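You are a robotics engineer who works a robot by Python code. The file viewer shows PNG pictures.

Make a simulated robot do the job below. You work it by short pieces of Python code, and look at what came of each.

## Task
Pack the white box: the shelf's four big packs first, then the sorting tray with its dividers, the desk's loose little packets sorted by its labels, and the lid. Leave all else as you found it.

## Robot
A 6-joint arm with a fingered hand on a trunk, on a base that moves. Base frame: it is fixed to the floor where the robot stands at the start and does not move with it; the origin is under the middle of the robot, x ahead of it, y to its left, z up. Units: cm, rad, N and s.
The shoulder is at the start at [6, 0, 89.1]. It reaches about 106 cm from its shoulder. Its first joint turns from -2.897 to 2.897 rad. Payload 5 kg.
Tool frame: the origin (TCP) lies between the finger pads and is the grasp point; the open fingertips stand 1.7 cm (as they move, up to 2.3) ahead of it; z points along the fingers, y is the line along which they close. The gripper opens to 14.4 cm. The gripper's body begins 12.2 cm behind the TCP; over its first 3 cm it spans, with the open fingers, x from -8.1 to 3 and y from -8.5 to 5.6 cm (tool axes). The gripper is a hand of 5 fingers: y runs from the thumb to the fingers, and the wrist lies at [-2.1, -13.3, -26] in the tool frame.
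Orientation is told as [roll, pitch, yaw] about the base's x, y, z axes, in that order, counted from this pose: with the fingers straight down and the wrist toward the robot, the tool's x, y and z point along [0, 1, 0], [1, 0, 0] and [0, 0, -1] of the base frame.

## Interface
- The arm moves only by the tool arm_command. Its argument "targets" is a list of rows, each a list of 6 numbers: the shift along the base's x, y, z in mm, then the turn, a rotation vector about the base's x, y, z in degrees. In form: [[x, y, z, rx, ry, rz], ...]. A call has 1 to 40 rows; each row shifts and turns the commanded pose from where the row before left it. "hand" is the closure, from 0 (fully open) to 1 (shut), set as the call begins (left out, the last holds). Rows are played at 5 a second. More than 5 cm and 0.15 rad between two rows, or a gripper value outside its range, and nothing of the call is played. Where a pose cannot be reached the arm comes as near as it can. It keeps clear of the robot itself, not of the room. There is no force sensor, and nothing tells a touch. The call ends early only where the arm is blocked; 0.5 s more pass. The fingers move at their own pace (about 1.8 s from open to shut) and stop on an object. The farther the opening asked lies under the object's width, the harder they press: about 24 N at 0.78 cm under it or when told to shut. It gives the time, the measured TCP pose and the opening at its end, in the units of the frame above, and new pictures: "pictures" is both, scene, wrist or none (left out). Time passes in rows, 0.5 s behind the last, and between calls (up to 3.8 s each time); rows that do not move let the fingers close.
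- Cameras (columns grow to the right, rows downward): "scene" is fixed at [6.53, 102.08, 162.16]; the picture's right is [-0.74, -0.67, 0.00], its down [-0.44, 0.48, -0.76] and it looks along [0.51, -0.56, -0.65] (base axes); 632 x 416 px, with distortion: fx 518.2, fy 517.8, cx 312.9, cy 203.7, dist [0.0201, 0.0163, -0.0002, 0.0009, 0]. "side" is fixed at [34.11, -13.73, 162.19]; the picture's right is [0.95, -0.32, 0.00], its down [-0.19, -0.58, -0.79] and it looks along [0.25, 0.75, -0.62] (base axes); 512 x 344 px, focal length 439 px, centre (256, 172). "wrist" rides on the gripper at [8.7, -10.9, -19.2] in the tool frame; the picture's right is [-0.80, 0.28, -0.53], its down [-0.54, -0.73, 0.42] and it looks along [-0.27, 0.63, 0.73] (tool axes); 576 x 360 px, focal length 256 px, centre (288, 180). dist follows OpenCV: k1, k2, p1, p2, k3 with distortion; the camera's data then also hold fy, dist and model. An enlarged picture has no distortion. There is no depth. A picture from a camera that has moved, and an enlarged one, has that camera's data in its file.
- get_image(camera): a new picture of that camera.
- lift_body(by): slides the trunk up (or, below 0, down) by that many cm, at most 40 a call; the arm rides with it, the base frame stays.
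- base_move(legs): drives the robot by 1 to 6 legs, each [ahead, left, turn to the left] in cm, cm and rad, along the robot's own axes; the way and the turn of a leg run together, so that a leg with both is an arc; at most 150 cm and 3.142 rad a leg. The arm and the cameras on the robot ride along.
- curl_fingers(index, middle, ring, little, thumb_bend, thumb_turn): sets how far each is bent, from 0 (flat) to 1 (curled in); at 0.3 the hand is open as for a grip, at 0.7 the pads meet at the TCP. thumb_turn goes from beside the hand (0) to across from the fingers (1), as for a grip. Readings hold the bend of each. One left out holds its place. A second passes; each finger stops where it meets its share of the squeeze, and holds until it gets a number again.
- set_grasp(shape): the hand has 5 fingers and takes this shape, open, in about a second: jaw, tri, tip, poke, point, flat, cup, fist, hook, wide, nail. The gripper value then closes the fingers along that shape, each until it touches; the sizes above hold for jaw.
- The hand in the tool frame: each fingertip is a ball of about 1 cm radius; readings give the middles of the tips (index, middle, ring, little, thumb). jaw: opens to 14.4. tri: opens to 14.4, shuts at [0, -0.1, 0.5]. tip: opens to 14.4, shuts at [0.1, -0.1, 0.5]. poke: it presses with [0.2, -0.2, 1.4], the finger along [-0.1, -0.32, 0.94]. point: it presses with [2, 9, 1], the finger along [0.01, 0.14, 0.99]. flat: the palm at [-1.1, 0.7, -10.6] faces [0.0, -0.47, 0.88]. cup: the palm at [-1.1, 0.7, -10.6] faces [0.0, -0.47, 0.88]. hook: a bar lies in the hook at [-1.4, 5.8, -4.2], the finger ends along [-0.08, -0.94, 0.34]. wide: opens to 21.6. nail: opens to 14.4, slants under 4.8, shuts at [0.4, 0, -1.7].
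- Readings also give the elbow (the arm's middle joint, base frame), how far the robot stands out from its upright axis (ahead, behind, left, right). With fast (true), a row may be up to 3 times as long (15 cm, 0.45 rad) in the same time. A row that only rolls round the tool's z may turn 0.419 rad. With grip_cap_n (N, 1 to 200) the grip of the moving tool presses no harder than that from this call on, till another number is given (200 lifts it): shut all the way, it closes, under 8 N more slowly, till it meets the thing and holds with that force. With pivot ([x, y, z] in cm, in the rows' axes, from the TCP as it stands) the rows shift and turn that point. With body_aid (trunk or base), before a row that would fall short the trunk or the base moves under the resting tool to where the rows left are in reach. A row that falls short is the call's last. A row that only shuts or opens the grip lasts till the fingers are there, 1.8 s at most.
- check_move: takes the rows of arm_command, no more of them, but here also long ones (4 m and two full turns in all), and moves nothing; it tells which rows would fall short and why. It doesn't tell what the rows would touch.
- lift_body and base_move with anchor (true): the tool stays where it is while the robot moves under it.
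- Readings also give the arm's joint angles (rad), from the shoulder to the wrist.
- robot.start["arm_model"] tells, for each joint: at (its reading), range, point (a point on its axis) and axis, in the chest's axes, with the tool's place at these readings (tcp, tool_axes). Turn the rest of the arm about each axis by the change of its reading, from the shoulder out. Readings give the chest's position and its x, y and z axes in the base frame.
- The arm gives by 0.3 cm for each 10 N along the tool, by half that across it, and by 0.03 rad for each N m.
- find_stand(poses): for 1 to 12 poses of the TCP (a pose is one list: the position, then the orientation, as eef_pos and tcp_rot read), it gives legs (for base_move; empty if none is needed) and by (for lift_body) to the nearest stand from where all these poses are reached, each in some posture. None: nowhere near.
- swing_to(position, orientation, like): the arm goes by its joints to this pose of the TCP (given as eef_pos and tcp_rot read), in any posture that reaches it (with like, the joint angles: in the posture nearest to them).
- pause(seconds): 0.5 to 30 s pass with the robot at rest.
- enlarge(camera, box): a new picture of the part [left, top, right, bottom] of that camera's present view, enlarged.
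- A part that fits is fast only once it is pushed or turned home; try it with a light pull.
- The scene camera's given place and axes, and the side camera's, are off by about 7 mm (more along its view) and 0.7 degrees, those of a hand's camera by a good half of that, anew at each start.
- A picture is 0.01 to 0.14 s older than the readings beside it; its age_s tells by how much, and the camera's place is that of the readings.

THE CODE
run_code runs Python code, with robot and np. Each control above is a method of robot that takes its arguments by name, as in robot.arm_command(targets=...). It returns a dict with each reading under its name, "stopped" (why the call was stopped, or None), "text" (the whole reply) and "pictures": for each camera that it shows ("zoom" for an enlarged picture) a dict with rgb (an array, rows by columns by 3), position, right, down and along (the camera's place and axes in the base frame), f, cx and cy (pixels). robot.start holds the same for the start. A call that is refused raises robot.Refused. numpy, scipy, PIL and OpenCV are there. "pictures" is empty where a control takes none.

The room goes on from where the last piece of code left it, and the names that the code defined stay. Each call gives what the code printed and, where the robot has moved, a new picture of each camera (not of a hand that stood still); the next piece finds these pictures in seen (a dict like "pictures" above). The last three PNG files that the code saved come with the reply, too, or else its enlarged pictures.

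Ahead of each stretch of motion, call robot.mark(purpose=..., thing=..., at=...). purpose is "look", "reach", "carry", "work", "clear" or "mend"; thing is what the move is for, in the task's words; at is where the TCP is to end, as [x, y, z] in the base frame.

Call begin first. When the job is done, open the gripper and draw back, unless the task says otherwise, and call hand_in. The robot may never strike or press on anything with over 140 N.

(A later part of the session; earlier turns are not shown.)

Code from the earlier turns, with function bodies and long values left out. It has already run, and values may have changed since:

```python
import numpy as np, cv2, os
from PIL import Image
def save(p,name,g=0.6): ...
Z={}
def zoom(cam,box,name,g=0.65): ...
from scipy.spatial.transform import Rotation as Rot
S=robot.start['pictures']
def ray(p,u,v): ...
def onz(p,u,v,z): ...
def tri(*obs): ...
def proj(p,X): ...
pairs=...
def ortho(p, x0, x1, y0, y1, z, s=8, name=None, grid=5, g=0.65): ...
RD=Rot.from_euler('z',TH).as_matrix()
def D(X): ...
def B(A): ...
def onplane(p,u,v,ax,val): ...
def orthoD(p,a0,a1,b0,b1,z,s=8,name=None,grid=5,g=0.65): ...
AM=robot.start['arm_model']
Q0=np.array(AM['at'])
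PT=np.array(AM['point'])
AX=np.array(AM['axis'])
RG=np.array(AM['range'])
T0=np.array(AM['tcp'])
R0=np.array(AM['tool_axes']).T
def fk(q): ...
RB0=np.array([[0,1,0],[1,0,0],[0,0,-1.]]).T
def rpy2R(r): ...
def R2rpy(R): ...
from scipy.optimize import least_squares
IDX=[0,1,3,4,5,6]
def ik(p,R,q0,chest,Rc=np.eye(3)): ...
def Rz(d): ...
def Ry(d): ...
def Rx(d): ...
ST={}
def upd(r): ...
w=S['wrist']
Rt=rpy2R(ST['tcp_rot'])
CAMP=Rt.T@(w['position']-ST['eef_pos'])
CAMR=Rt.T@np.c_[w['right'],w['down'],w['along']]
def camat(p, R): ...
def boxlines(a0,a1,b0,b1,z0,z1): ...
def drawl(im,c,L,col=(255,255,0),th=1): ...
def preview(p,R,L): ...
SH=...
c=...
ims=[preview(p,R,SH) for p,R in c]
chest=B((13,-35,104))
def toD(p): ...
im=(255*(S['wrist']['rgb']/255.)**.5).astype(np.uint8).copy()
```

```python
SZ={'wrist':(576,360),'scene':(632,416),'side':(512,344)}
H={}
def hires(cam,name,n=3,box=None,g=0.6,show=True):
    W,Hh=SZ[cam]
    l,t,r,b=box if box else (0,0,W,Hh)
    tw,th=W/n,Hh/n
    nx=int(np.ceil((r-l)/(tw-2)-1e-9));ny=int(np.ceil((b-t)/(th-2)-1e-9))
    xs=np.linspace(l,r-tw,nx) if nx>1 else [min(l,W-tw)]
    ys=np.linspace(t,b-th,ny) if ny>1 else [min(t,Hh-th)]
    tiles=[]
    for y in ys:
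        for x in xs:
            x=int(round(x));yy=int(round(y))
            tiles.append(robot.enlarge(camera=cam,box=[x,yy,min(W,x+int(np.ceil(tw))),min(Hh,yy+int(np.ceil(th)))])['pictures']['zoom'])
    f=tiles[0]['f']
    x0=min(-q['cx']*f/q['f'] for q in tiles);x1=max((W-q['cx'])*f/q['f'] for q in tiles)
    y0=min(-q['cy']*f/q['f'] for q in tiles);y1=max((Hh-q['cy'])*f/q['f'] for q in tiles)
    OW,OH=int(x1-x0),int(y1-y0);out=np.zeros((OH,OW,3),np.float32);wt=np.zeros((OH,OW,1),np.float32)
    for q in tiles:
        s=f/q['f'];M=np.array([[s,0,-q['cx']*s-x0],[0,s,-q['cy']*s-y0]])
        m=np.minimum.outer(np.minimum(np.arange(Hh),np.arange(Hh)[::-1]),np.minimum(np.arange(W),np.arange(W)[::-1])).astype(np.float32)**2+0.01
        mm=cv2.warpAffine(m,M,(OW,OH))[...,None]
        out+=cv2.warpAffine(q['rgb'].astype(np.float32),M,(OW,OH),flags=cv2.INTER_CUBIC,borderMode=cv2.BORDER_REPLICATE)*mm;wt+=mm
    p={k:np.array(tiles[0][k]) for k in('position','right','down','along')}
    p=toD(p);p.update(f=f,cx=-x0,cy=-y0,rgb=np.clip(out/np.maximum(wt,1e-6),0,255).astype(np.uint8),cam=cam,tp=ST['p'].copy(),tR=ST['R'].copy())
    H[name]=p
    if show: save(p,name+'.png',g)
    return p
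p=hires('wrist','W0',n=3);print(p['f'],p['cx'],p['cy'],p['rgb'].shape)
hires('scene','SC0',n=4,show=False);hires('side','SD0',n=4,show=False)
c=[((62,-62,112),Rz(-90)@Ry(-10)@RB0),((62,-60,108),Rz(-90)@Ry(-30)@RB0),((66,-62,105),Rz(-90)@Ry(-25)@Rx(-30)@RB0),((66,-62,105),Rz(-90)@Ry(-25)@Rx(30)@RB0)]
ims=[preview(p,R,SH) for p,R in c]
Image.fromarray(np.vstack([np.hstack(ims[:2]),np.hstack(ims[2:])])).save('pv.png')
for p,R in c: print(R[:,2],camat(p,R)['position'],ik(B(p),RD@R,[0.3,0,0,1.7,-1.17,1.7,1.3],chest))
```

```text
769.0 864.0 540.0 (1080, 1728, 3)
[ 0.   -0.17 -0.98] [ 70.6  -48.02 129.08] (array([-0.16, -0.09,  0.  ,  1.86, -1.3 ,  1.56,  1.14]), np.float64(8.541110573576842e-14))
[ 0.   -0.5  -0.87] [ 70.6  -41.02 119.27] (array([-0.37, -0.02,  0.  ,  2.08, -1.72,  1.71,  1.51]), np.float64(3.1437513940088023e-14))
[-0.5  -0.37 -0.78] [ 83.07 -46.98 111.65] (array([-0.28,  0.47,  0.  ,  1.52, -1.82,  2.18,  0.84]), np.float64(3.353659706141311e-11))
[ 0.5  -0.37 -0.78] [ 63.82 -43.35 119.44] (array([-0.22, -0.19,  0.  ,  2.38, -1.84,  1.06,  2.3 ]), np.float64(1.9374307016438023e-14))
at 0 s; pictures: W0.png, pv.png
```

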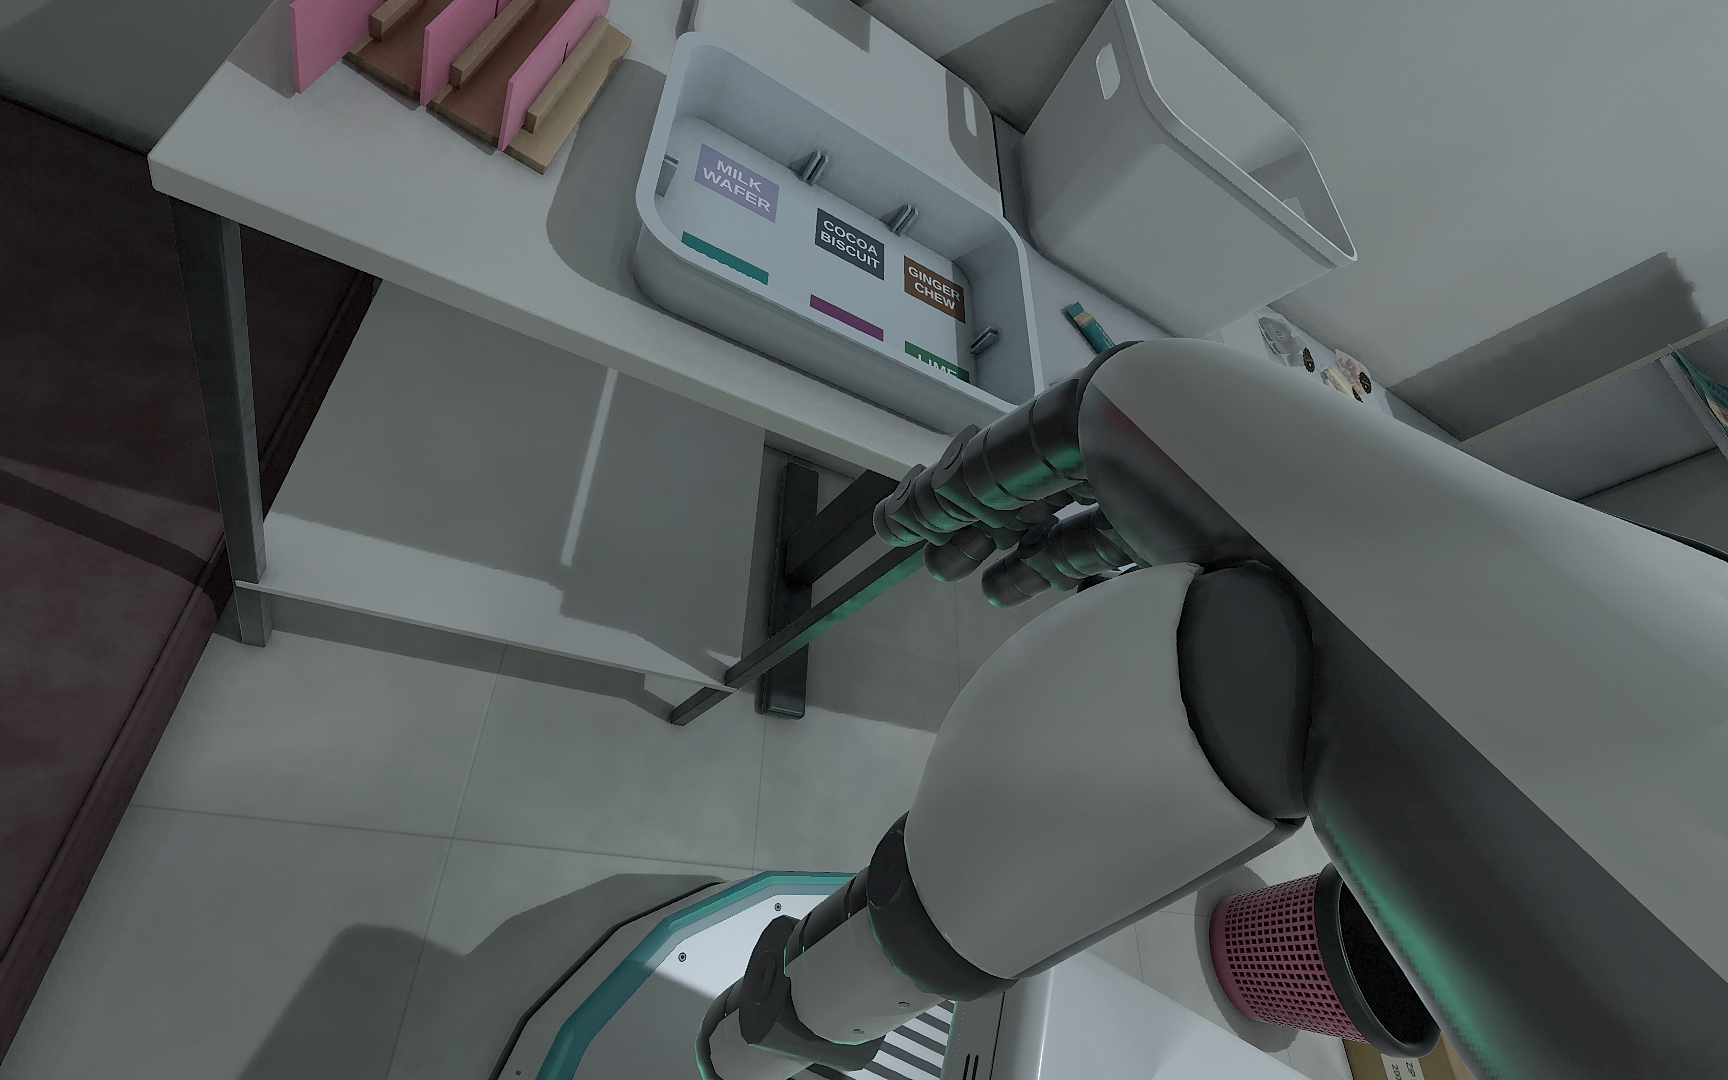

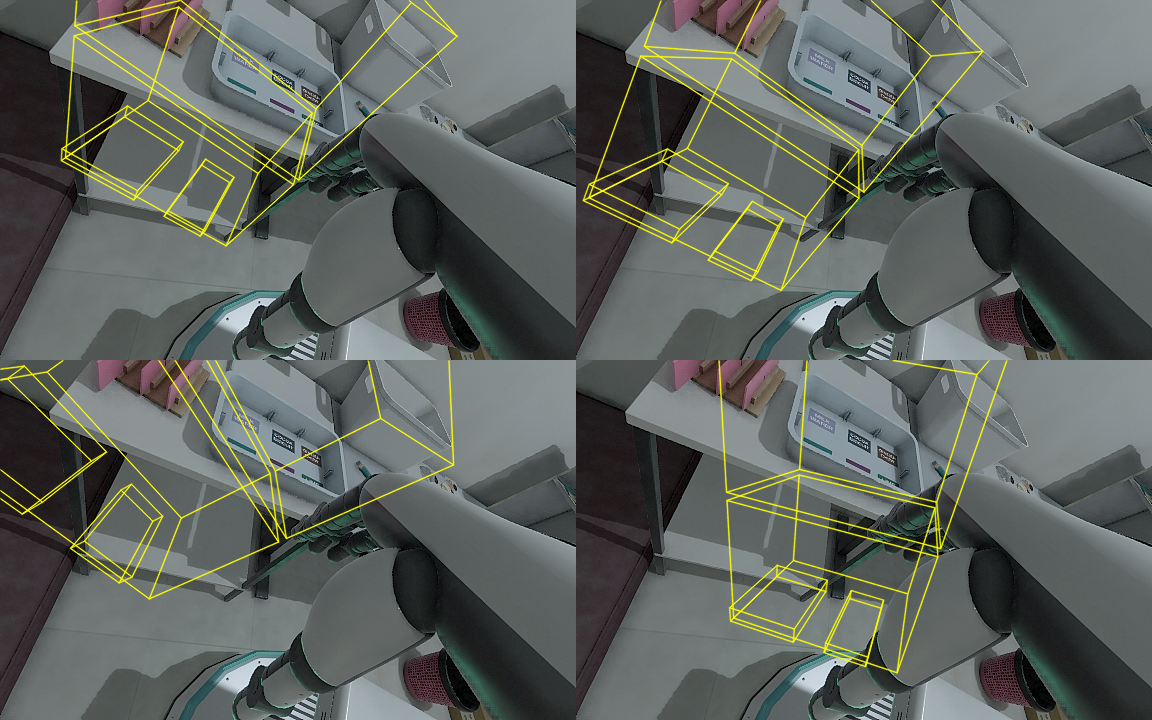

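```python
from scipy.spatial.transform import Slerp
CMD={}
def sync(): CMD['p']=ST['p'].copy();CMD['R']=ST['R'].copy()
def show(r=None):
    print('t',ST['clock'],'p',ST['p'],'err',ST['p']-CMD['p'],'rerr',np.degrees(Rot.from_matrix(ST['R']@CMD['R'].T).as_rotvec()),'open',ST['opening'],'q',ST['joint angles'],'chest',D(ST['chest position']),'stopped',r['stopped'] if r else None)
def plan(wps,v=4.6,w=0.135,blend=4.0,p0=None,R0_=None,vend=None):
    # wps: list of (p,R or None); corner-rounded path with eased ends -> list of poses
    P=[CMD['p'] if p0 is None else np.array(p0,float)];Rs=[CMD['R'] if R0_ is None else R0_]
    for p,R in wps: P.append(np.array(p,float) if p is not None else P[-1]);Rs.append(R if R is not None else Rs[-1])
    L=[max(np.linalg.norm(P[i+1]-P[i]),Rot.from_matrix(Rs[i+1]@Rs[i].T).magnitude()*v/w,1e-6) for i in range(len(P)-1)]
    s=np.r_[0,np.cumsum(L)];sl=Slerp(s,Rot.from_matrix(np.array(Rs)));P=np.array(P)
    def at(x): x=min(max(x,0),s[-1]);return np.array([np.interp(x,s,P[:,k]) for k in range(3)]),sl(x)
    def pose(x):
        for i in range(1,len(s)-1):
            b=min(blend,L[i-1]/2,L[i]/2)
            if b>1e-3 and abs(x-s[i])<b:
                t=(x-s[i]+b)/(2*b);(a,ra),(m,rm),(c,rc)=at(s[i]-b),at(s[i]),at(s[i]+b)
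                f=lambda r1,r2:Rot.from_rotvec((r2*r1.inv()).as_rotvec()*t)*r1
                return (1-t)**2*a+2*t*(1-t)*m+t*t*c,f(f(ra,rm),f(rm,rc)).as_matrix()
        p,r=at(x);return p,r.as_matrix()
    T=s[-1];ve=v*0.3 if vend is None else vend
    for n in range(1,400):
        k=np.arange(n);st=np.minimum(np.minimum(v*(0.4+0.3*k),ve+v*0.25*k[::-1]),v)
        if st.sum()>=T:break
    xs=np.cumsum(st)*T/st.sum()
    return [pose(x) for x in xs]
def torows(poses,p0=None,R0_=None):
    p=CMD['p'] if p0 is None else p0;R=CMD['R'] if R0_ is None else R0_;rows=[]
    for q,Q in poses:
        rows.append([float(x) for x in np.r_[B(q-p)*10,B(np.degrees(Rot.from_matrix(Q@R.T).as_rotvec()))]]);p,R=q,Q
    return rows
def play(poses,hand=None,quiet=False,**kw):
    rows=torows(poses);r=None
    for i in range(0,len(rows),40):
        a=dict(targets=rows[i:i+40],**kw)
        if hand is not None and i==0:a['hand']=float(hand)
        r=upd(robot.arm_command(**a));CMD['p'],CMD['R']=poses[min(i+39,len(poses)-1)]
        if r['stopped']:
            show(r);print(r['text']);sync();raise RuntimeError('stopped: '+str(r['stopped']))
    if not quiet: show(r)
    return r
def go(wps,hand=None,v=4.6,w=0.135,blend=4.0,vend=None,**kw): return play(plan(wps,v,w,blend,vend=vend),hand,**kw)
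def grip(h,n=1,**kw): return play([(CMD['p'],CMD['R'])]*n,hand=h,**kw)
def simik(poses,q=None,chest=None,step=2):
    q=ST['joint angles'] if q is None else q;c=ST['chest position'] if chest is None else B(chest);Rc=ST['chest axes'].T;out=[];worst=0
    for p,R in poses[::step]+[poses[-1]]:
        q,e=ik(B(p),RD@R,q,c,Rc);out.append(q);worst=max(worst,e)
    out=np.array(out);print('ik err',round(worst,3),'maxstep',np.abs(np.diff(out,axis=0)).max(0) if len(out)>1 else '', '\n end',out[-1],'min',out.min(0),'max',out.max(0));return out
def chk(poses):
    rows=torows(poses[::max(1,len(poses)//30+1)]+[poses[-1]]);print(robot.check_move(targets=rows)['text'])
def mark(purpose,thing,at): robot.mark(purpose=purpose,thing=thing,at=[round(float(x),1) for x in B(at)])
def drive(a,b,**kw):
    x,y,h=ST['robot x, y, heading'];d=Rz(-np.degrees(h))@(B((a,b,0))-[x,y,0])
    r=upd(robot.base_move(legs=[[float(d[0]),float(d[1]),0.]],**kw));sync();show(r);print(D(np.r_[ST['robot x, y, heading'][:2],0]),ST['robot x, y, heading'][2]);return r
def lift(by,**kw):
    r=upd(robot.lift_body(by=by,**kw));sync();show(r);return r
sync()
tgt=(66,-60,110);Rt=Rz(-80)@Ry(-28)@RB0
mark('reach',"the shelf's big packs",tgt)
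drive(13,-35);lift(14)
ps=plan([((58,-18,108),Rz(-40)@Ry(-10)@RB0),(tgt,Rt)],blend=15)
simik(ps);chk(ps)
```

```text
t 2.4 p [38.94  3.69 91.12] err [0. 0. 0.] rerr [0. 0. 0.] open 14.36 q [-1.74 -0.06  0.    1.91 -1.18  1.74  1.33] chest [ 12.98 -33.8   89.15] stopped None
[ 13.17 -33.53   0.  ] 0.006
t 4.7 p [ 38.77   3.66 105.03] err [0. 0. 0.] rerr [0. 0. 0.] open 14.36 q [-1.74 -0.06  0.    1.91 -1.18  1.74  1.33] chest [ 13.11 -33.73 103.04] stopped None
ik err 0.0 maxstep [0.2  0.08 0.   0.07 0.07 0.06 0.06] 
 end [-0.3  -0.07  0.    2.03 -1.65  1.47  1.43] min [-1.71 -0.28  0.    1.93 -1.65  1.47  1.26] max [-0.3  -0.07  0.    2.15 -1.19  1.75  1.43]
every row is in reach
fingertips at the last pose, as now bent (base frame): [[86.4, -41.4, 113.5], [84.3, -42.7, 113.5], [82.2, -43.7, 114.1], [79.6, -43.4, 116.2], [78.6, -29.1, 106.0]]
at 5 s; pictures: scene, wrist, side
```

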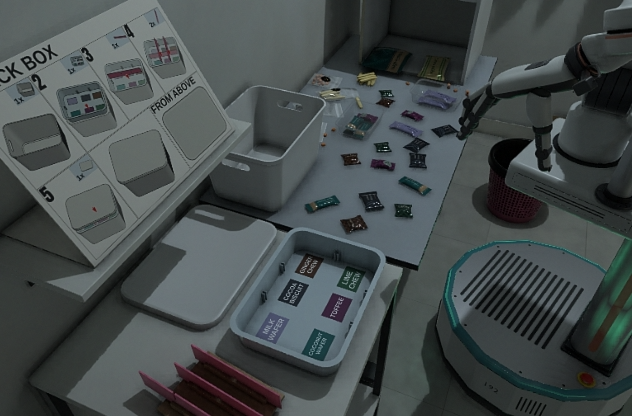

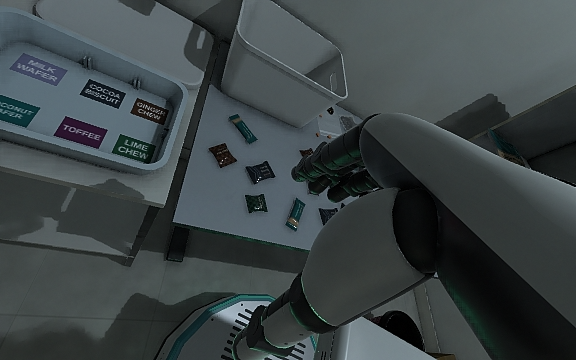

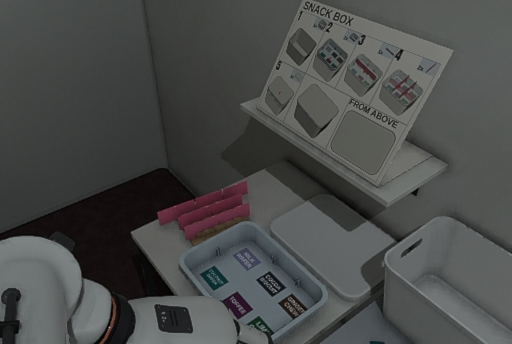

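```python
hires('wrist','W1',n=3,show=False)
play(ps)
hires('wrist','W2',n=3);
```

```text
t 9.4 p [ 66.26 -60.38 109.98] err [ 0.26 -0.38 -0.02] rerr [0.01 0.16 0.13] open 14.38 q [-0.3  -0.07  0.    2.02 -1.64  1.47  1.42] chest [ 13.   -33.94 103.11] stopped None
at 9 s; pictures: scene, wrist, side, W2.png
```

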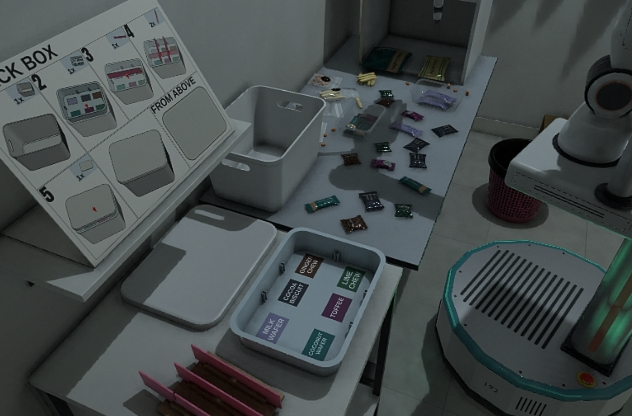

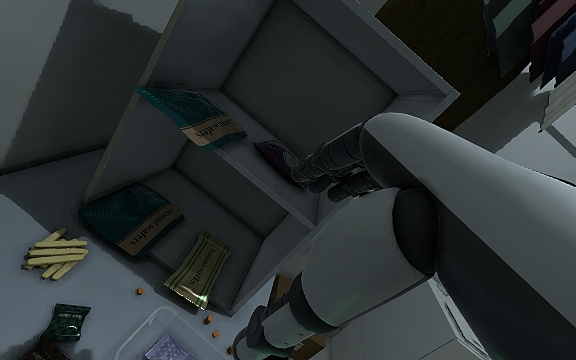

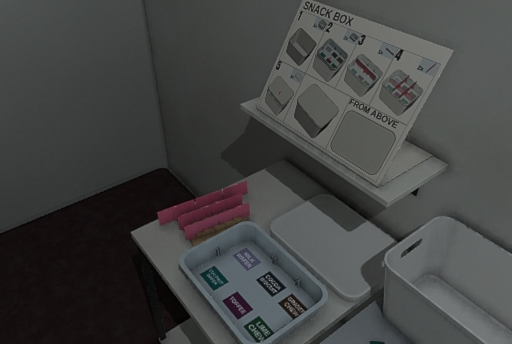

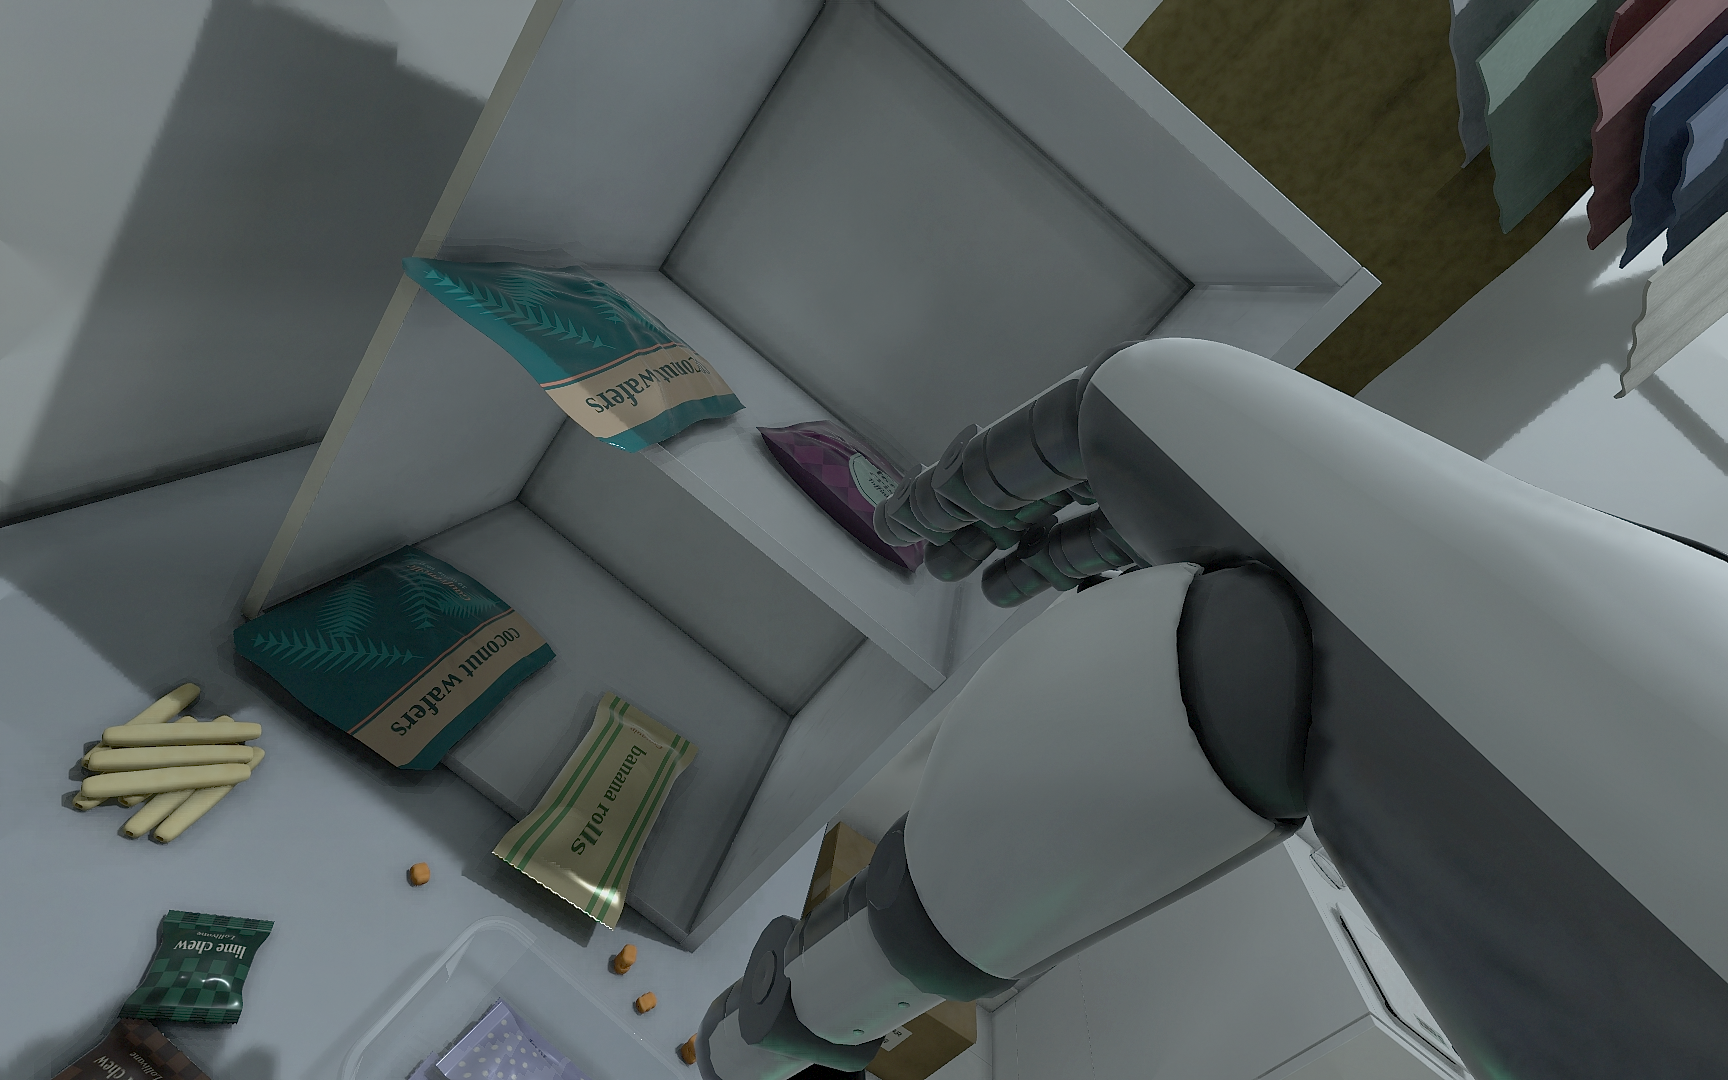

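```python
def crop(p,box,name=None,s=1,g=0.55,L=None,pts=None,ticks=50):
    l,t,r,b=box;im=p['rgb'][t:b,l:r]
    im=(255*(im/255.)**g).astype(np.uint8)
    if s!=1: im=cv2.resize(im,None,fx=s,fy=s,interpolation=cv2.INTER_CUBIC)
    q=dict(p);q.update(f=p['f']*s,cx=(p['cx']-l+.5)*s-.5,cy=(p['cy']-t+.5)*s-.5,rgb=im)
    im=im.copy()
    if L: drawl(im,q,L)
    if pts is not None:
        for u,v in proj(q,pts): cv2.circle(im,(int(round(u)),int(round(v))),3,(255,0,0),1)
    if name: Image.fromarray(im).save(name+'.png');H[name]=q
    return q
hires('wrist','W2u',n=6,box=(120,70,330,200),g=0.5)
hires('wrist','W2l',n=6,box=(60,170,250,325),g=0.45);
crop(H['SC0'],(1380,0,2000,420),'c1',s=2,g=0.5);
```

```text
at 9 s; pictures: W2u.png, W2l.png, c1.png
```

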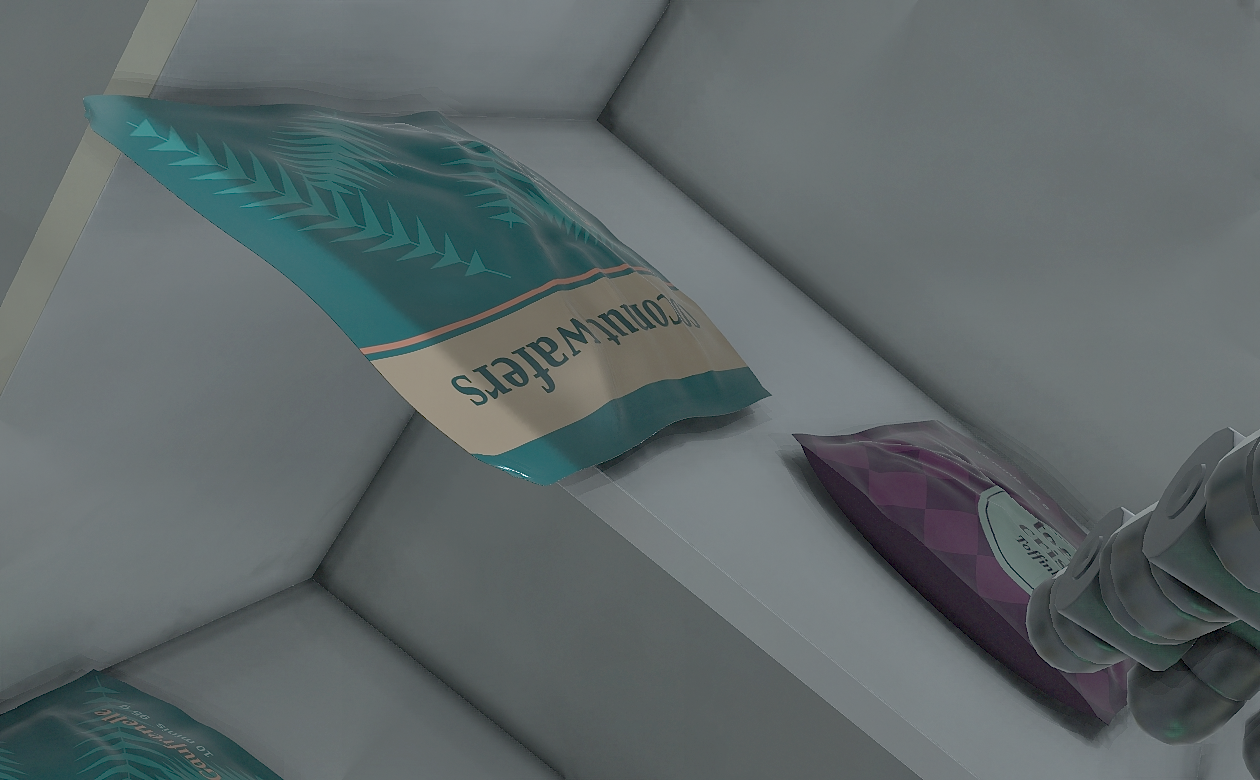

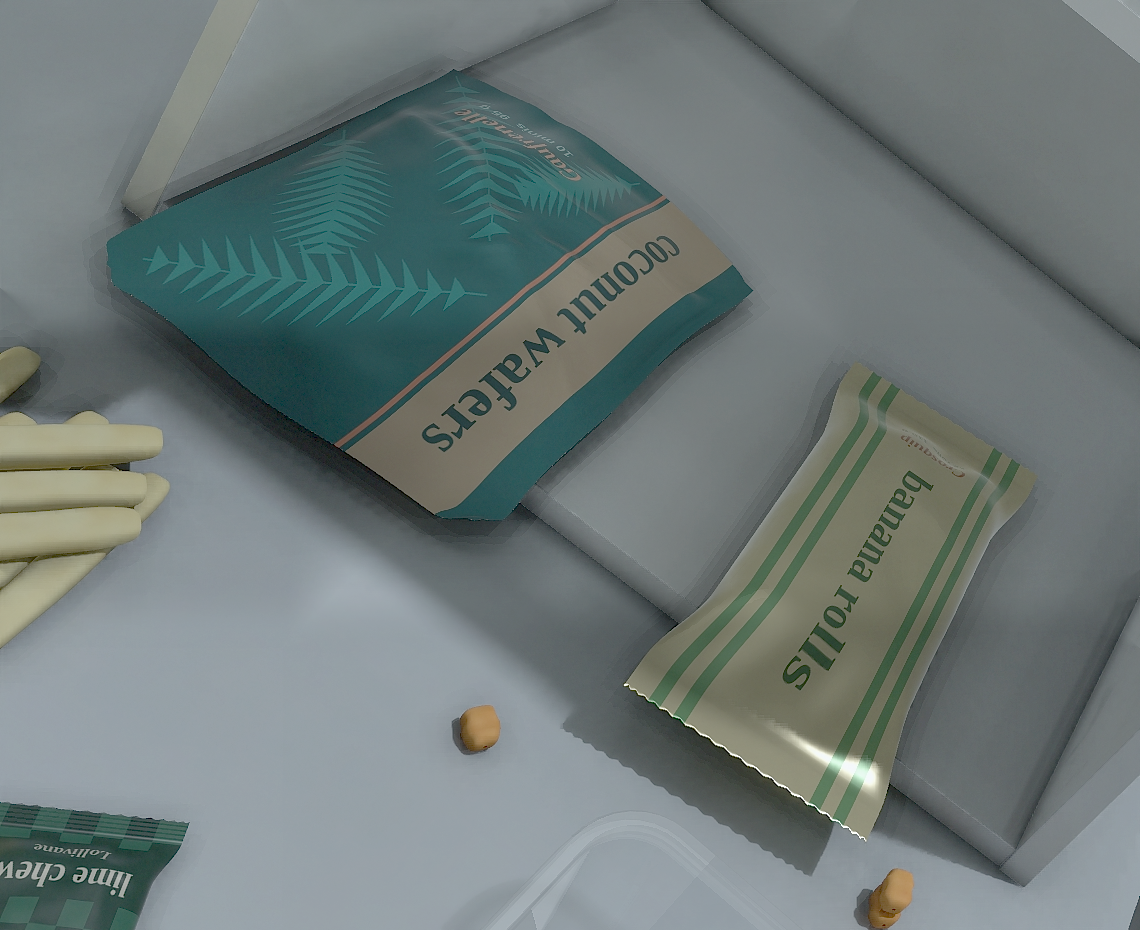

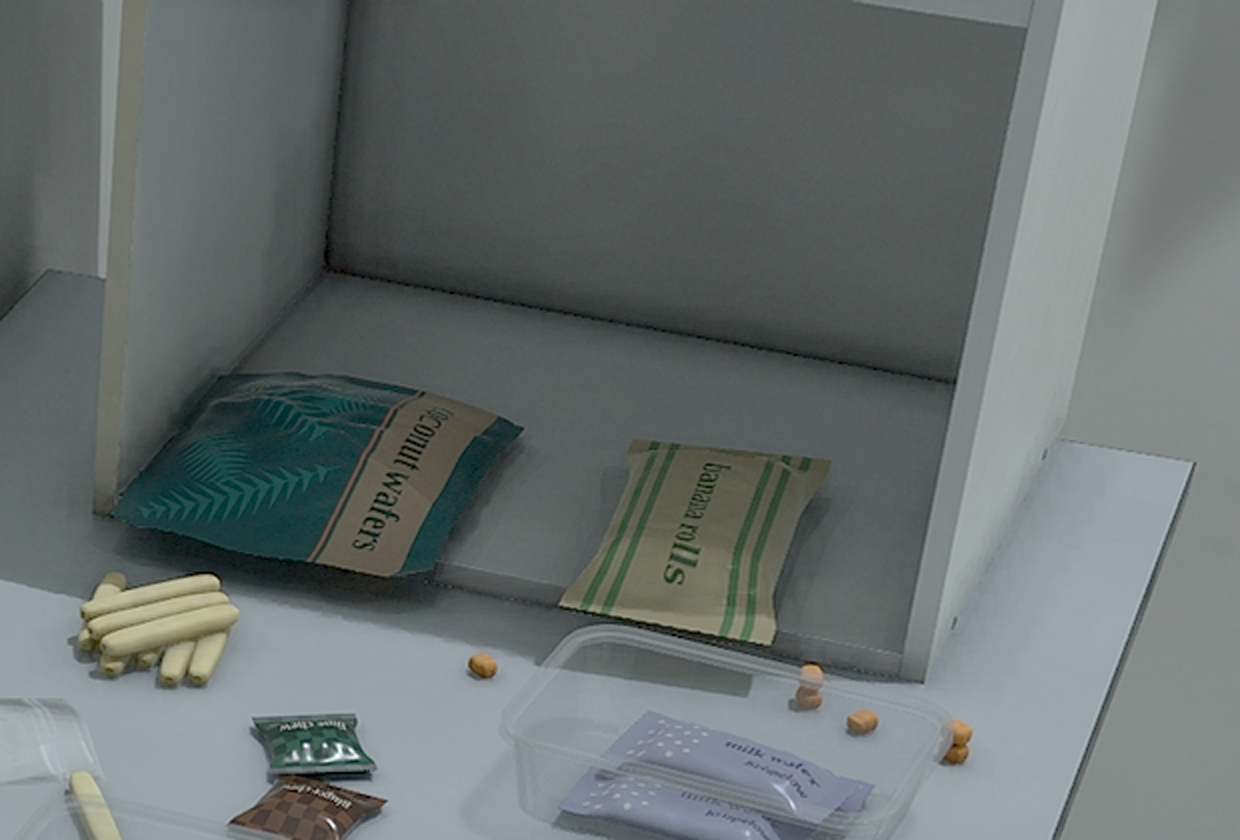

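```python
def patch(p,X,h,s,U=(1,0,0),V=(0,1,0)):
    t=np.arange(-h*s,h*s+1)/s;A,Bb=np.meshgrid(t,t)
    P=np.array(X)+A.ravel()[:,None]*np.array(U)+Bb.ravel()[:,None]*np.array(V)
    uv=proj(p,P).reshape(len(t),len(t),2).astype(np.float32)
    if uv.min()<0 or uv[...,0].max()>p['rgb'].shape[1] or uv[...,1].max()>p['rgb'].shape[0]: return None
    return cv2.remap(p['rgb'],uv[...,0],uv[...,1],cv2.INTER_CUBIC)
def match(pa,pb,X,h=2.5,sr=3,s=14,U=(1,0,0),V=(0,1,0)):
    a=patch(pa,X,h,s,U,V);b=patch(pb,X,h+sr,s,U,V)
    if a is None or b is None: return None
    f=lambda x:cv2.GaussianBlur(np.sqrt(x.astype(np.float32)),(0,0),1.2)
    c=cv2.matchTemplate(f(b),f(a),cv2.TM_CCOEFF_NORMED);_,m,_,(i,j)=cv2.minMaxLoc(c)
    if not(0<i<c.shape[1]-1 and 0<j<c.shape[0]-1):return None
    sp=lambda l,m_,r:0.5*(l-r)/(l-2*m_+r)
    di=(i+sp(*c[j,i-1:i+2]))/s-sr;dj=(j+sp(*c[j-1:j+2,i]))/s-sr
    return proj(pb,np.array(X)+di*np.array(U)+dj*np.array(V))[0],m,(di,dj)
OBS={}
def ob(n,img,uv): OBS.setdefault(n,{})[img]=np.array(uv,float)
RAW={}
def raw(n):
    if n not in RAW: RAW[n]=dict(H[n])
    return RAW[n]
lab={'Lmilk':(72.3,39),'Lcocoa':(72.3,29),'Lginger':(72.3,20.3),'Lcoco':(62,39),'Ltoffee':(62,29),'Llime':(62,20.3)}
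for n,(a,b) in lab.items():
    X=(a,b,73.2);ob(n,'SC0',proj(H['SC0'],X)[0])
    for im in('SD0','W0','W1'):
        m=match(H['SC0'],H[im],X,h=2.5,sr=3)
        print(n,im,None if m is None else (round(m[1],2),np.round(m[2],2)))
        if m and m[1]>0.85: ob(n,im,m[0])
man={'b1':((559,606),(625,684)),'b2':((773,644),(866,840)),'b3':((633,440),(857,362)),'b4':((831,459),(1038,476)),'c1':((524,428),(752,290)),'c2':((221,376),(456,69)),'c3':((313,562),(339,446)),'c4':((424,392),(668,200)),'s1':((923,682),(1025,885)),'s2':((901,654),(1015,850)),'s3':((93,512),(122,206)),'o1':((482,665),(479,728)),'l1':((358,714),(188,823))}
def conv(src,dst,uv):
    a,b=H[src],H[dst];return [(uv[0]-a['cx'])*b['f']/a['f']+b['cx'],(uv[1]-a['cy'])*b['f']/a['f']+b['cy']]
for n,(a,b) in man.items(): ob(n,'SC0',conv('c1','SC0',a));ob(n,'W2',conv('W2l','W2',b))
ob('s4','SC0',conv('c1','SC0',(328,269)));ob('s4','W2',conv('W2u','W2',(315,577)))
save(H['W1'],'W1.png');crop(H['SC0'],(1150,480,1850,980),'c2',s=2,g=0.6);
```

```text
Lmilk SD0 (0.98, array([ 0.33, -0.37], dtype=float32))
Lmilk W0 (0.96, array([ 0.22, -1.11], dtype=float32))
Lmilk W1 None
Lcocoa SD0 (0.97, array([ 0.38, -0.34], dtype=float32))
Lcocoa W0 (0.96, array([ 0.12, -1.22], dtype=float32))
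Lcocoa W1 (0.96, array([ 0.09, -0.47], dtype=float32))
Lginger SD0 (0.97, array([ 0.44, -0.32], dtype=float32))
Lginger W0 (0.95, array([ 0.03, -1.31], dtype=float32))
Lginger W1 (0.96, array([ 0.02, -0.54], dtype=float32))
Lcoco SD0 (0.96, array([ 0.37, -0.39], dtype=float32))
Lcoco W0 (0.37, array([ 0.16, -1.02], dtype=float32))
Lcoco W1 None
Ltoffee SD0 (0.99, array([ 0.43, -0.36], dtype=float32))
Ltoffee W0 (0.59, array([ 0.2 , -1.34], dtype=float32))
Ltoffee W1 (0.99, array([ 0.02, -0.37], dtype=float32))
Llime SD0 None
Llime W0 (0.27, array([-0.05, -1.19], dtype=float32))
Llime W1 (0.98, array([-0.05, -0.44], dtype=float32))
at 9 s; pictures: W1.png, c2.png
```

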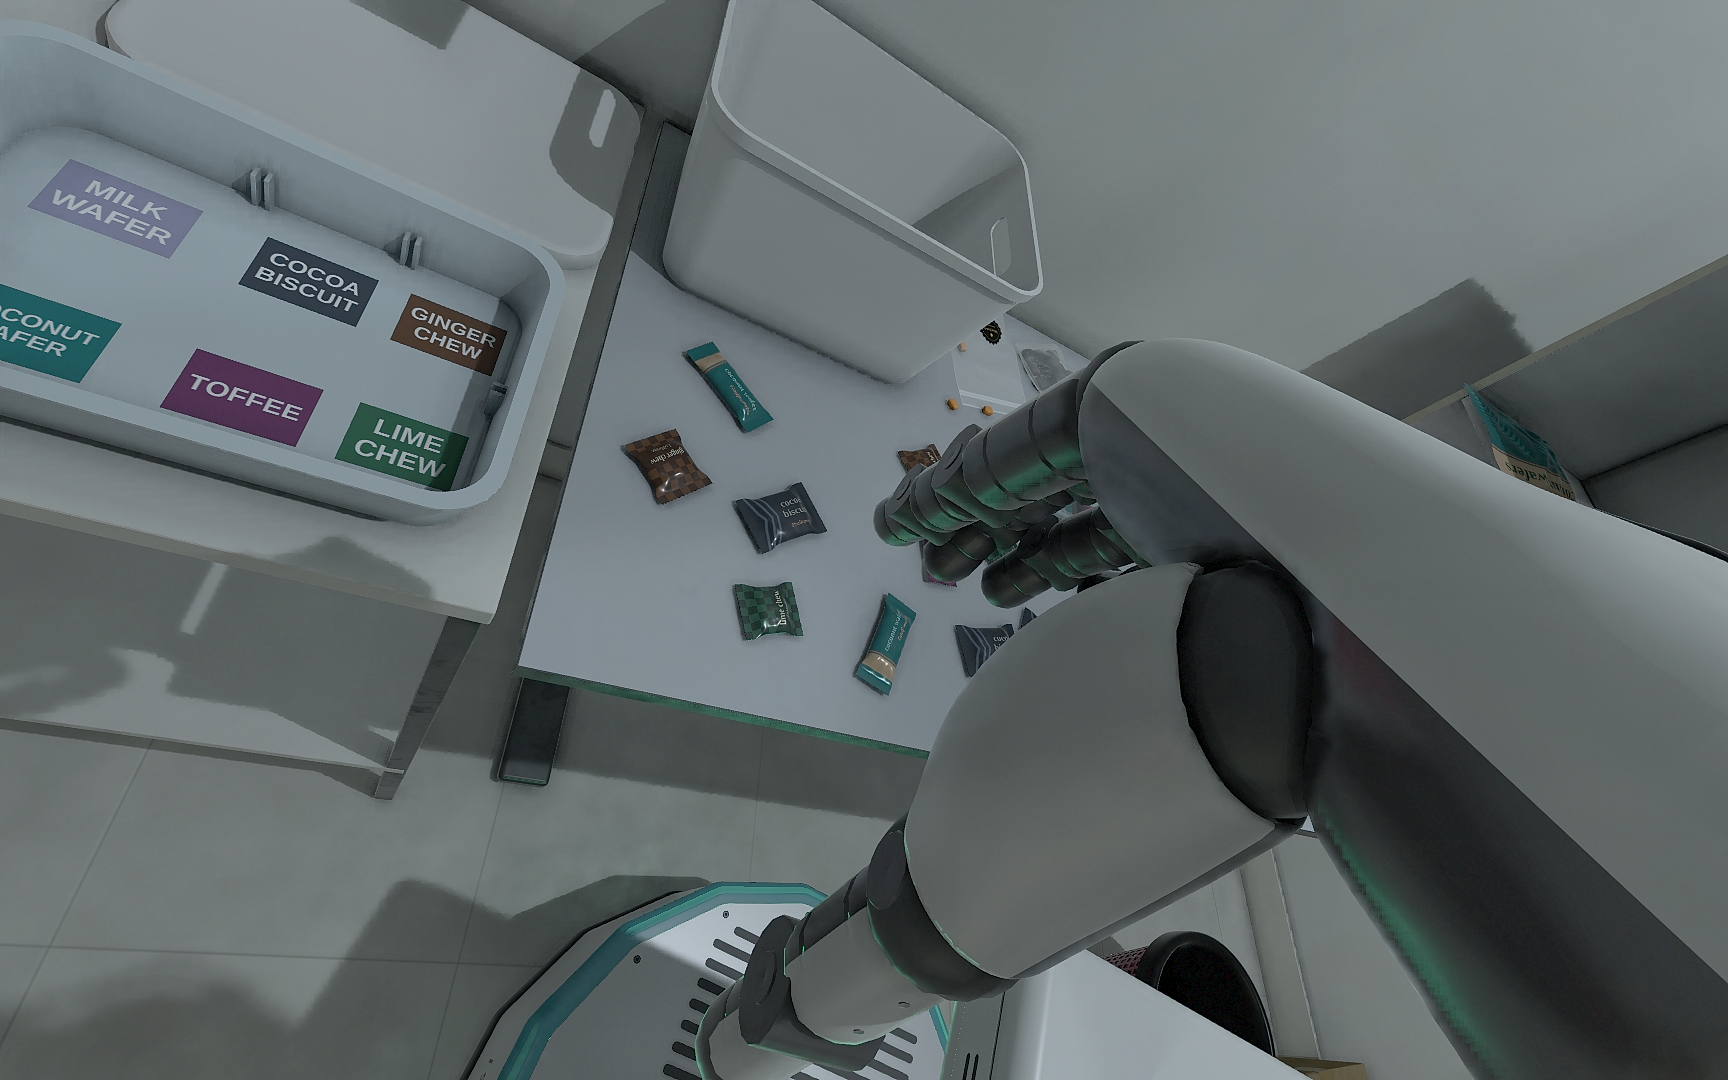

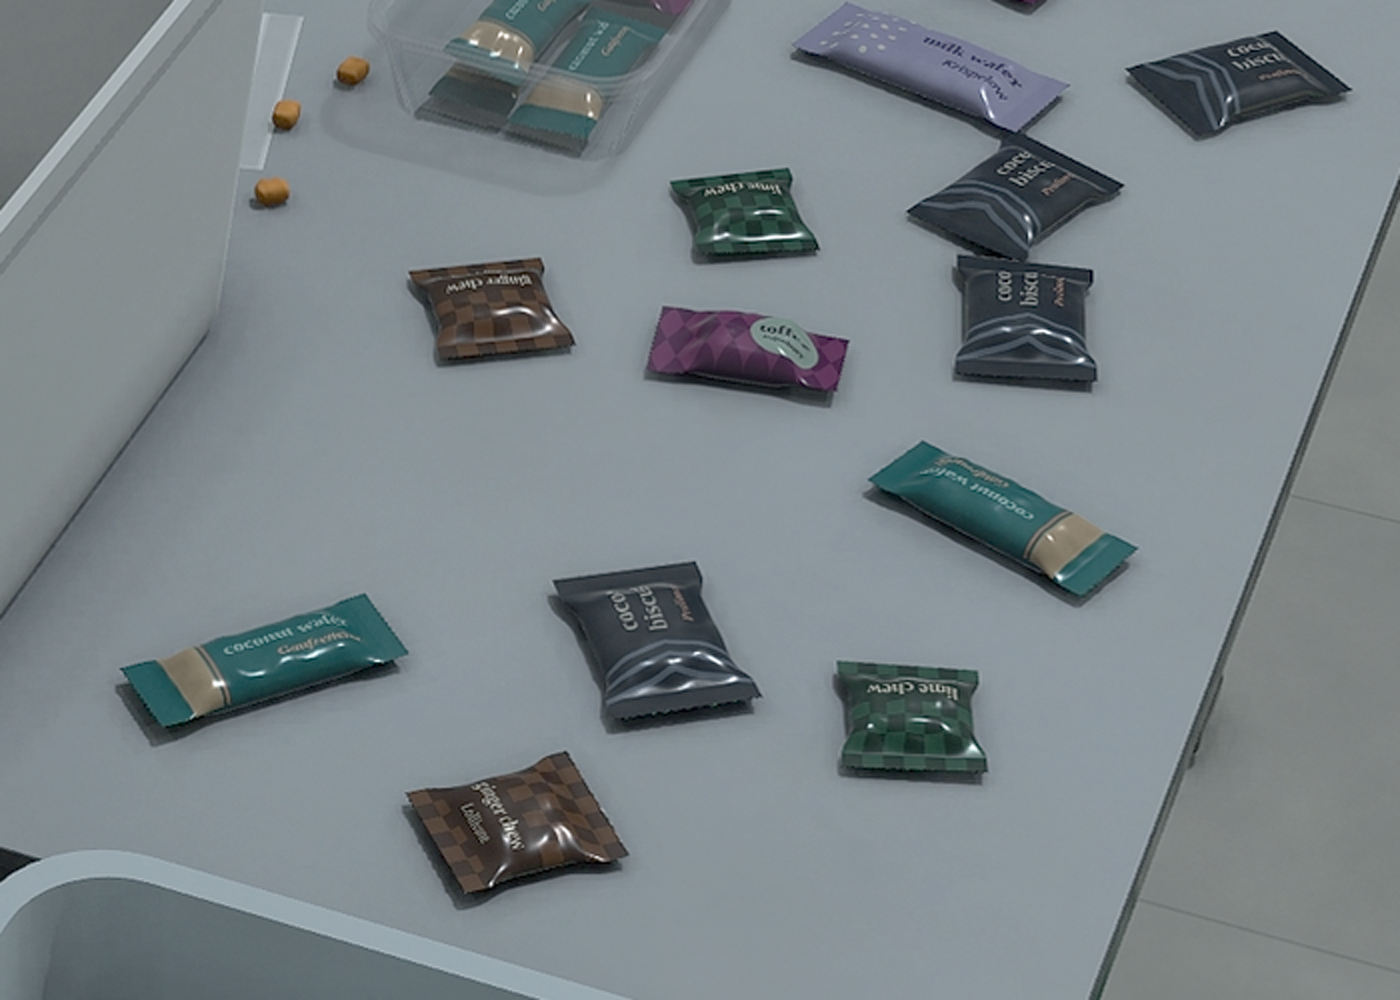

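```python
m2=[((120,671),(713,341)),((162,727),(684,352)),((366,594),(773,421)),((409,654),(746,432)),((406,792),(677,429)),((466,893),(621,446)),((567,752),(712,484)),((629,854),(660,504)),((553,581),(802,483)),((696,562),(827,529)),((762,696),(757,553)),((614,719),(732,502)),((836,662),(793,582)),((978,670),(803,636)),((987,771),(744,640)),((839,768),(732,585)),((868,481),(888,593)),((923,442),(916,614)),((1082,597),(854,676)),((1138,549),(887,695)),((271,191),(952,405)),((286,114),(988,410))]
for i,(a,b) in enumerate(m2): ob('p%d'%i,'SC0',conv('c2','SC0',a));ob('p%d'%i,'W1',b)
for k in Z: H['z'+k]=Z[k]
def zob(n,z,img,uv): ob(n,img,conv('z'+z,img,uv))
for n in ('d1_far_top','d1_near_top','d2_far_top','d3_far_top','d3_notch'):
    a,b=pairs[n];zob(n,a[0],'SC0',a[1:]);zob(n,b[0],'SD0',b[1:])
zob('p1','s12','SD0',(225,326));zob('p0','s12','SD0',(310,333))
ob('p0','W0',(1078,302));ob('p1','W0',(1064,311))
zob('dc','h1','SC0',(205,127));ob('dc','W1',(519,666))
zob('tc','h1','SC0',(175,129));ob('tc','W1',(493,614))
ob('s4u','W1',(1584,481));ob('s4u','W2',conv('W2u','W2',(598,120)))
ob('s4l','W0',(1668,348))
del OBS['s4l']
CAL={'scene':np.zeros(6),'side':np.zeros(6),'wrist':np.zeros(6)};PN={}
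def corr(p,c,pn=None):
    q=dict(p);M=np.c_[p['right'],p['down'],p['along']];u,_,vt=np.linalg.svd(M);M=u@vt
    pos=p['position']+M@c[:3];M=M@Rot.from_rotvec(c[3:]).as_matrix()
    if pn is not None:
        r=Rot.from_rotvec(pn[3:]).as_matrix();pos=p['tp']+r@(pos-p['tp'])+pn[:3];M=r@M
    q.update(position=pos,right=M[:,0],down=M[:,1],along=M[:,2]);return q
def C(n):
    p=H[n];return corr(p,CAL[p['cam']],PN.get(n,PN.get(p.get('of'))))
EXTRA=[]
def BA(verbose=True,spn=0.07,srn=0.002):
    names=[n for n in OBS if len(OBS[n])>1];imgs=sorted({i for n in names for i in OBS[n]});wi=[i for i in imgs if H[i]['cam']=='wrist']
    X0=np.array([tri(*[(C(i),*uv) for i,uv in OBS[n].items()])[0] for n in names])
    byimg={i:([k for k,n in enumerate(names) if i in OBS[n]],np.array([OBS[n][i] for n in names if i in OBS[n]])) for i in imgs}
    cams=['scene','side','wrist'];sg={'scene':[.5,.5,.9,.009,.009,.009],'side':[.5,.5,.9,.009,.009,.009],'wrist':[.3,.3,.5,.005,.005,.005]}
    def un(x):
        return {c:x[6*k:6*k+6] for k,c in enumerate(cams)},{i:x[18+6*k:24+6*k] for k,i in enumerate(wi)},x[18+6*len(wi):].reshape(-1,3)
    def f(x,det=False):
        cal,pn,X=un(x);r=[];d={}
        for i in imgs:
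            k,uv=byimg[i];e=(proj(corr(H[i],cal[H[i]['cam']],pn.get(i)),X[k])-uv)/1.0;r.append(e.ravel());d[i]=e
        for c in cams:r.append(cal[c]/sg[c])
        for i in wi:r.append(pn[i]/([spn]*3+[srn]*3))
        PX=dict(zip(names,X))
        for g in EXTRA:r.append(np.atleast_1d(g(PX,cal,pn)))
        return d if det else np.concatenate(r)
    x0=np.r_[np.concatenate([CAL[c] for c in cams]),np.concatenate([PN.get(i,np.zeros(6)) for i in wi]),X0.ravel()]
    s=least_squares(f,x0,loss='soft_l1',f_scale=2,x_scale='jac',max_nfev=40)
    cal,pn,X=un(s.x);CAL.update(cal);PN.update(pn)
    if verbose:
        for c in cams:print(c,cal[c][:3],np.degrees(cal[c][3:]))
        for i,e in f(s.x,True).items():print(i,'rms',round(float(np.sqrt((e**2).mean())),2),'max',round(float(abs(e).max()),1),names[byimg[i][0][abs(e).max(1).argmax()]],(pn[i][:3],np.degrees(pn[i][3:])) if i in pn else '')
    return dict(zip(names,X))
EXTRA.append(lambda P,c,pn:np.array([P[n][2]-P['Lcocoa'][2] for n in lab])/0.03)
EXTRA.append(lambda P,c,pn:np.array([P['s1'][2]-P['dc'][2],P['s3'][2]-P['dc'][2],P['s4'][2]-P['s2'][2],P['s4'][0]-P['s4u'][0],P['s4'][1]-P['s4u'][1]])/0.15)
PX=BA()
for n,x in PX.items():print(n,x)
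```

```text
scene [ 0.24 -0.17  0.72] [ 0.08 -0.07 -0.07]
side [-0.13  0.23 -0.23] [ 0.12 -0.04  0.14]
wrist [ 0.11 -0.33  0.61] [ 0.29 -0.34 -0.46]
SC0 rms 0.46 max 1.3 tc 
SD0 rms 0.39 max 1.1 d1_near_top 
W0 rms 0.58 max 1.2 p1 (array([0.  , 0.03, 0.  ]), array([-0.03, -0.01,  0.1 ]))
W1 rms 0.64 max 2.1 tc (array([ 0.02, -0.02,  0.  ]), array([ 0.06,  0.02, -0.04]))
W2 rms 0.3 max 0.8 s4 (array([-0.02, -0.  ,  0.  ]), array([0.01, 0.02, 0.01]))
Lmilk [72.26 38.57 73.5 ]
Lcocoa [72.3  28.61 73.5 ]
Lginger [72.33 19.94 73.5 ]
Lcoco [62.02 38.57 73.5 ]
Ltoffee [62.07 28.6  73.5 ]
Llime [62.09 19.93 73.5 ]
b1 [ 72.62 -76.62  75.72]
b2 [ 63.22 -77.21  75.48]
b3 [ 73.89 -95.42  75.36]
b4 [ 64.59 -95.77  75.97]
c1 [ 79.32 -95.78  74.82]
c2 [ 94.81 -96.1   74.61]
c3 [ 84.66 -78.53  74.62]
c4 [ 84.56 -96.44  75.45]
s1 [ 56.88 -81.32  72.97]
s2 [ 58.09 -81.26  74.16]
s3 [ 96.57 -82.59  72.94]
o1 [ 75.26 -74.47  73.3 ]
l1 [ 79.2  -67.94  73.27]
s4 [  94.19 -111.96   74.18]
p0 [82.01  0.87 73.65]
p1 [79.58  3.05 73.65]
p2 [75.99 -5.78 73.69]
p3 [73.52 -3.33 73.84]
p4 [71.39  2.49 73.47]
p5 [67.85  6.48 73.81]
p6 [67.27 -1.08 73.65]
p7 [63.89  2.74 73.74]
p8 [70.61 -9.16 73.5 ]
p9 [ 66.46 -11.66  73.86]
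p10 [62.18 -5.5  74.13]
p11 [66.32 -3.01 73.73]
p12 [60.78 -9.1  73.37]
p13 [ 56.33 -10.33  73.52]
p14 [54.69 -5.31 73.79]
p15 [59.1  -3.98 73.43]
p16 [ 62.37 -18.25  73.73]
p17 [ 61.29 -21.41  73.51]
p18 [ 54.08 -15.12  73.65]
p19 [ 52.97 -18.11  73.88]
p20 [ 88.08 -26.73  73.44]
p21 [ 89.53 -31.7   73.59]
d1_far_top [82.65 50.94 78.54]
d1_near_top [62.88 53.67 78.72]
d2_far_top [83.24 55.44 78.63]
d3_far_top [88.01 59.3  78.56]
d3_notch [79.82 60.35 78.72]
dc [49.44  9.42 72.92]
tc [52.44 11.75 73.44]
s4u [  94.27 -111.91  102.99]
at 9 s; pictures: none, as the robot has not moved
```

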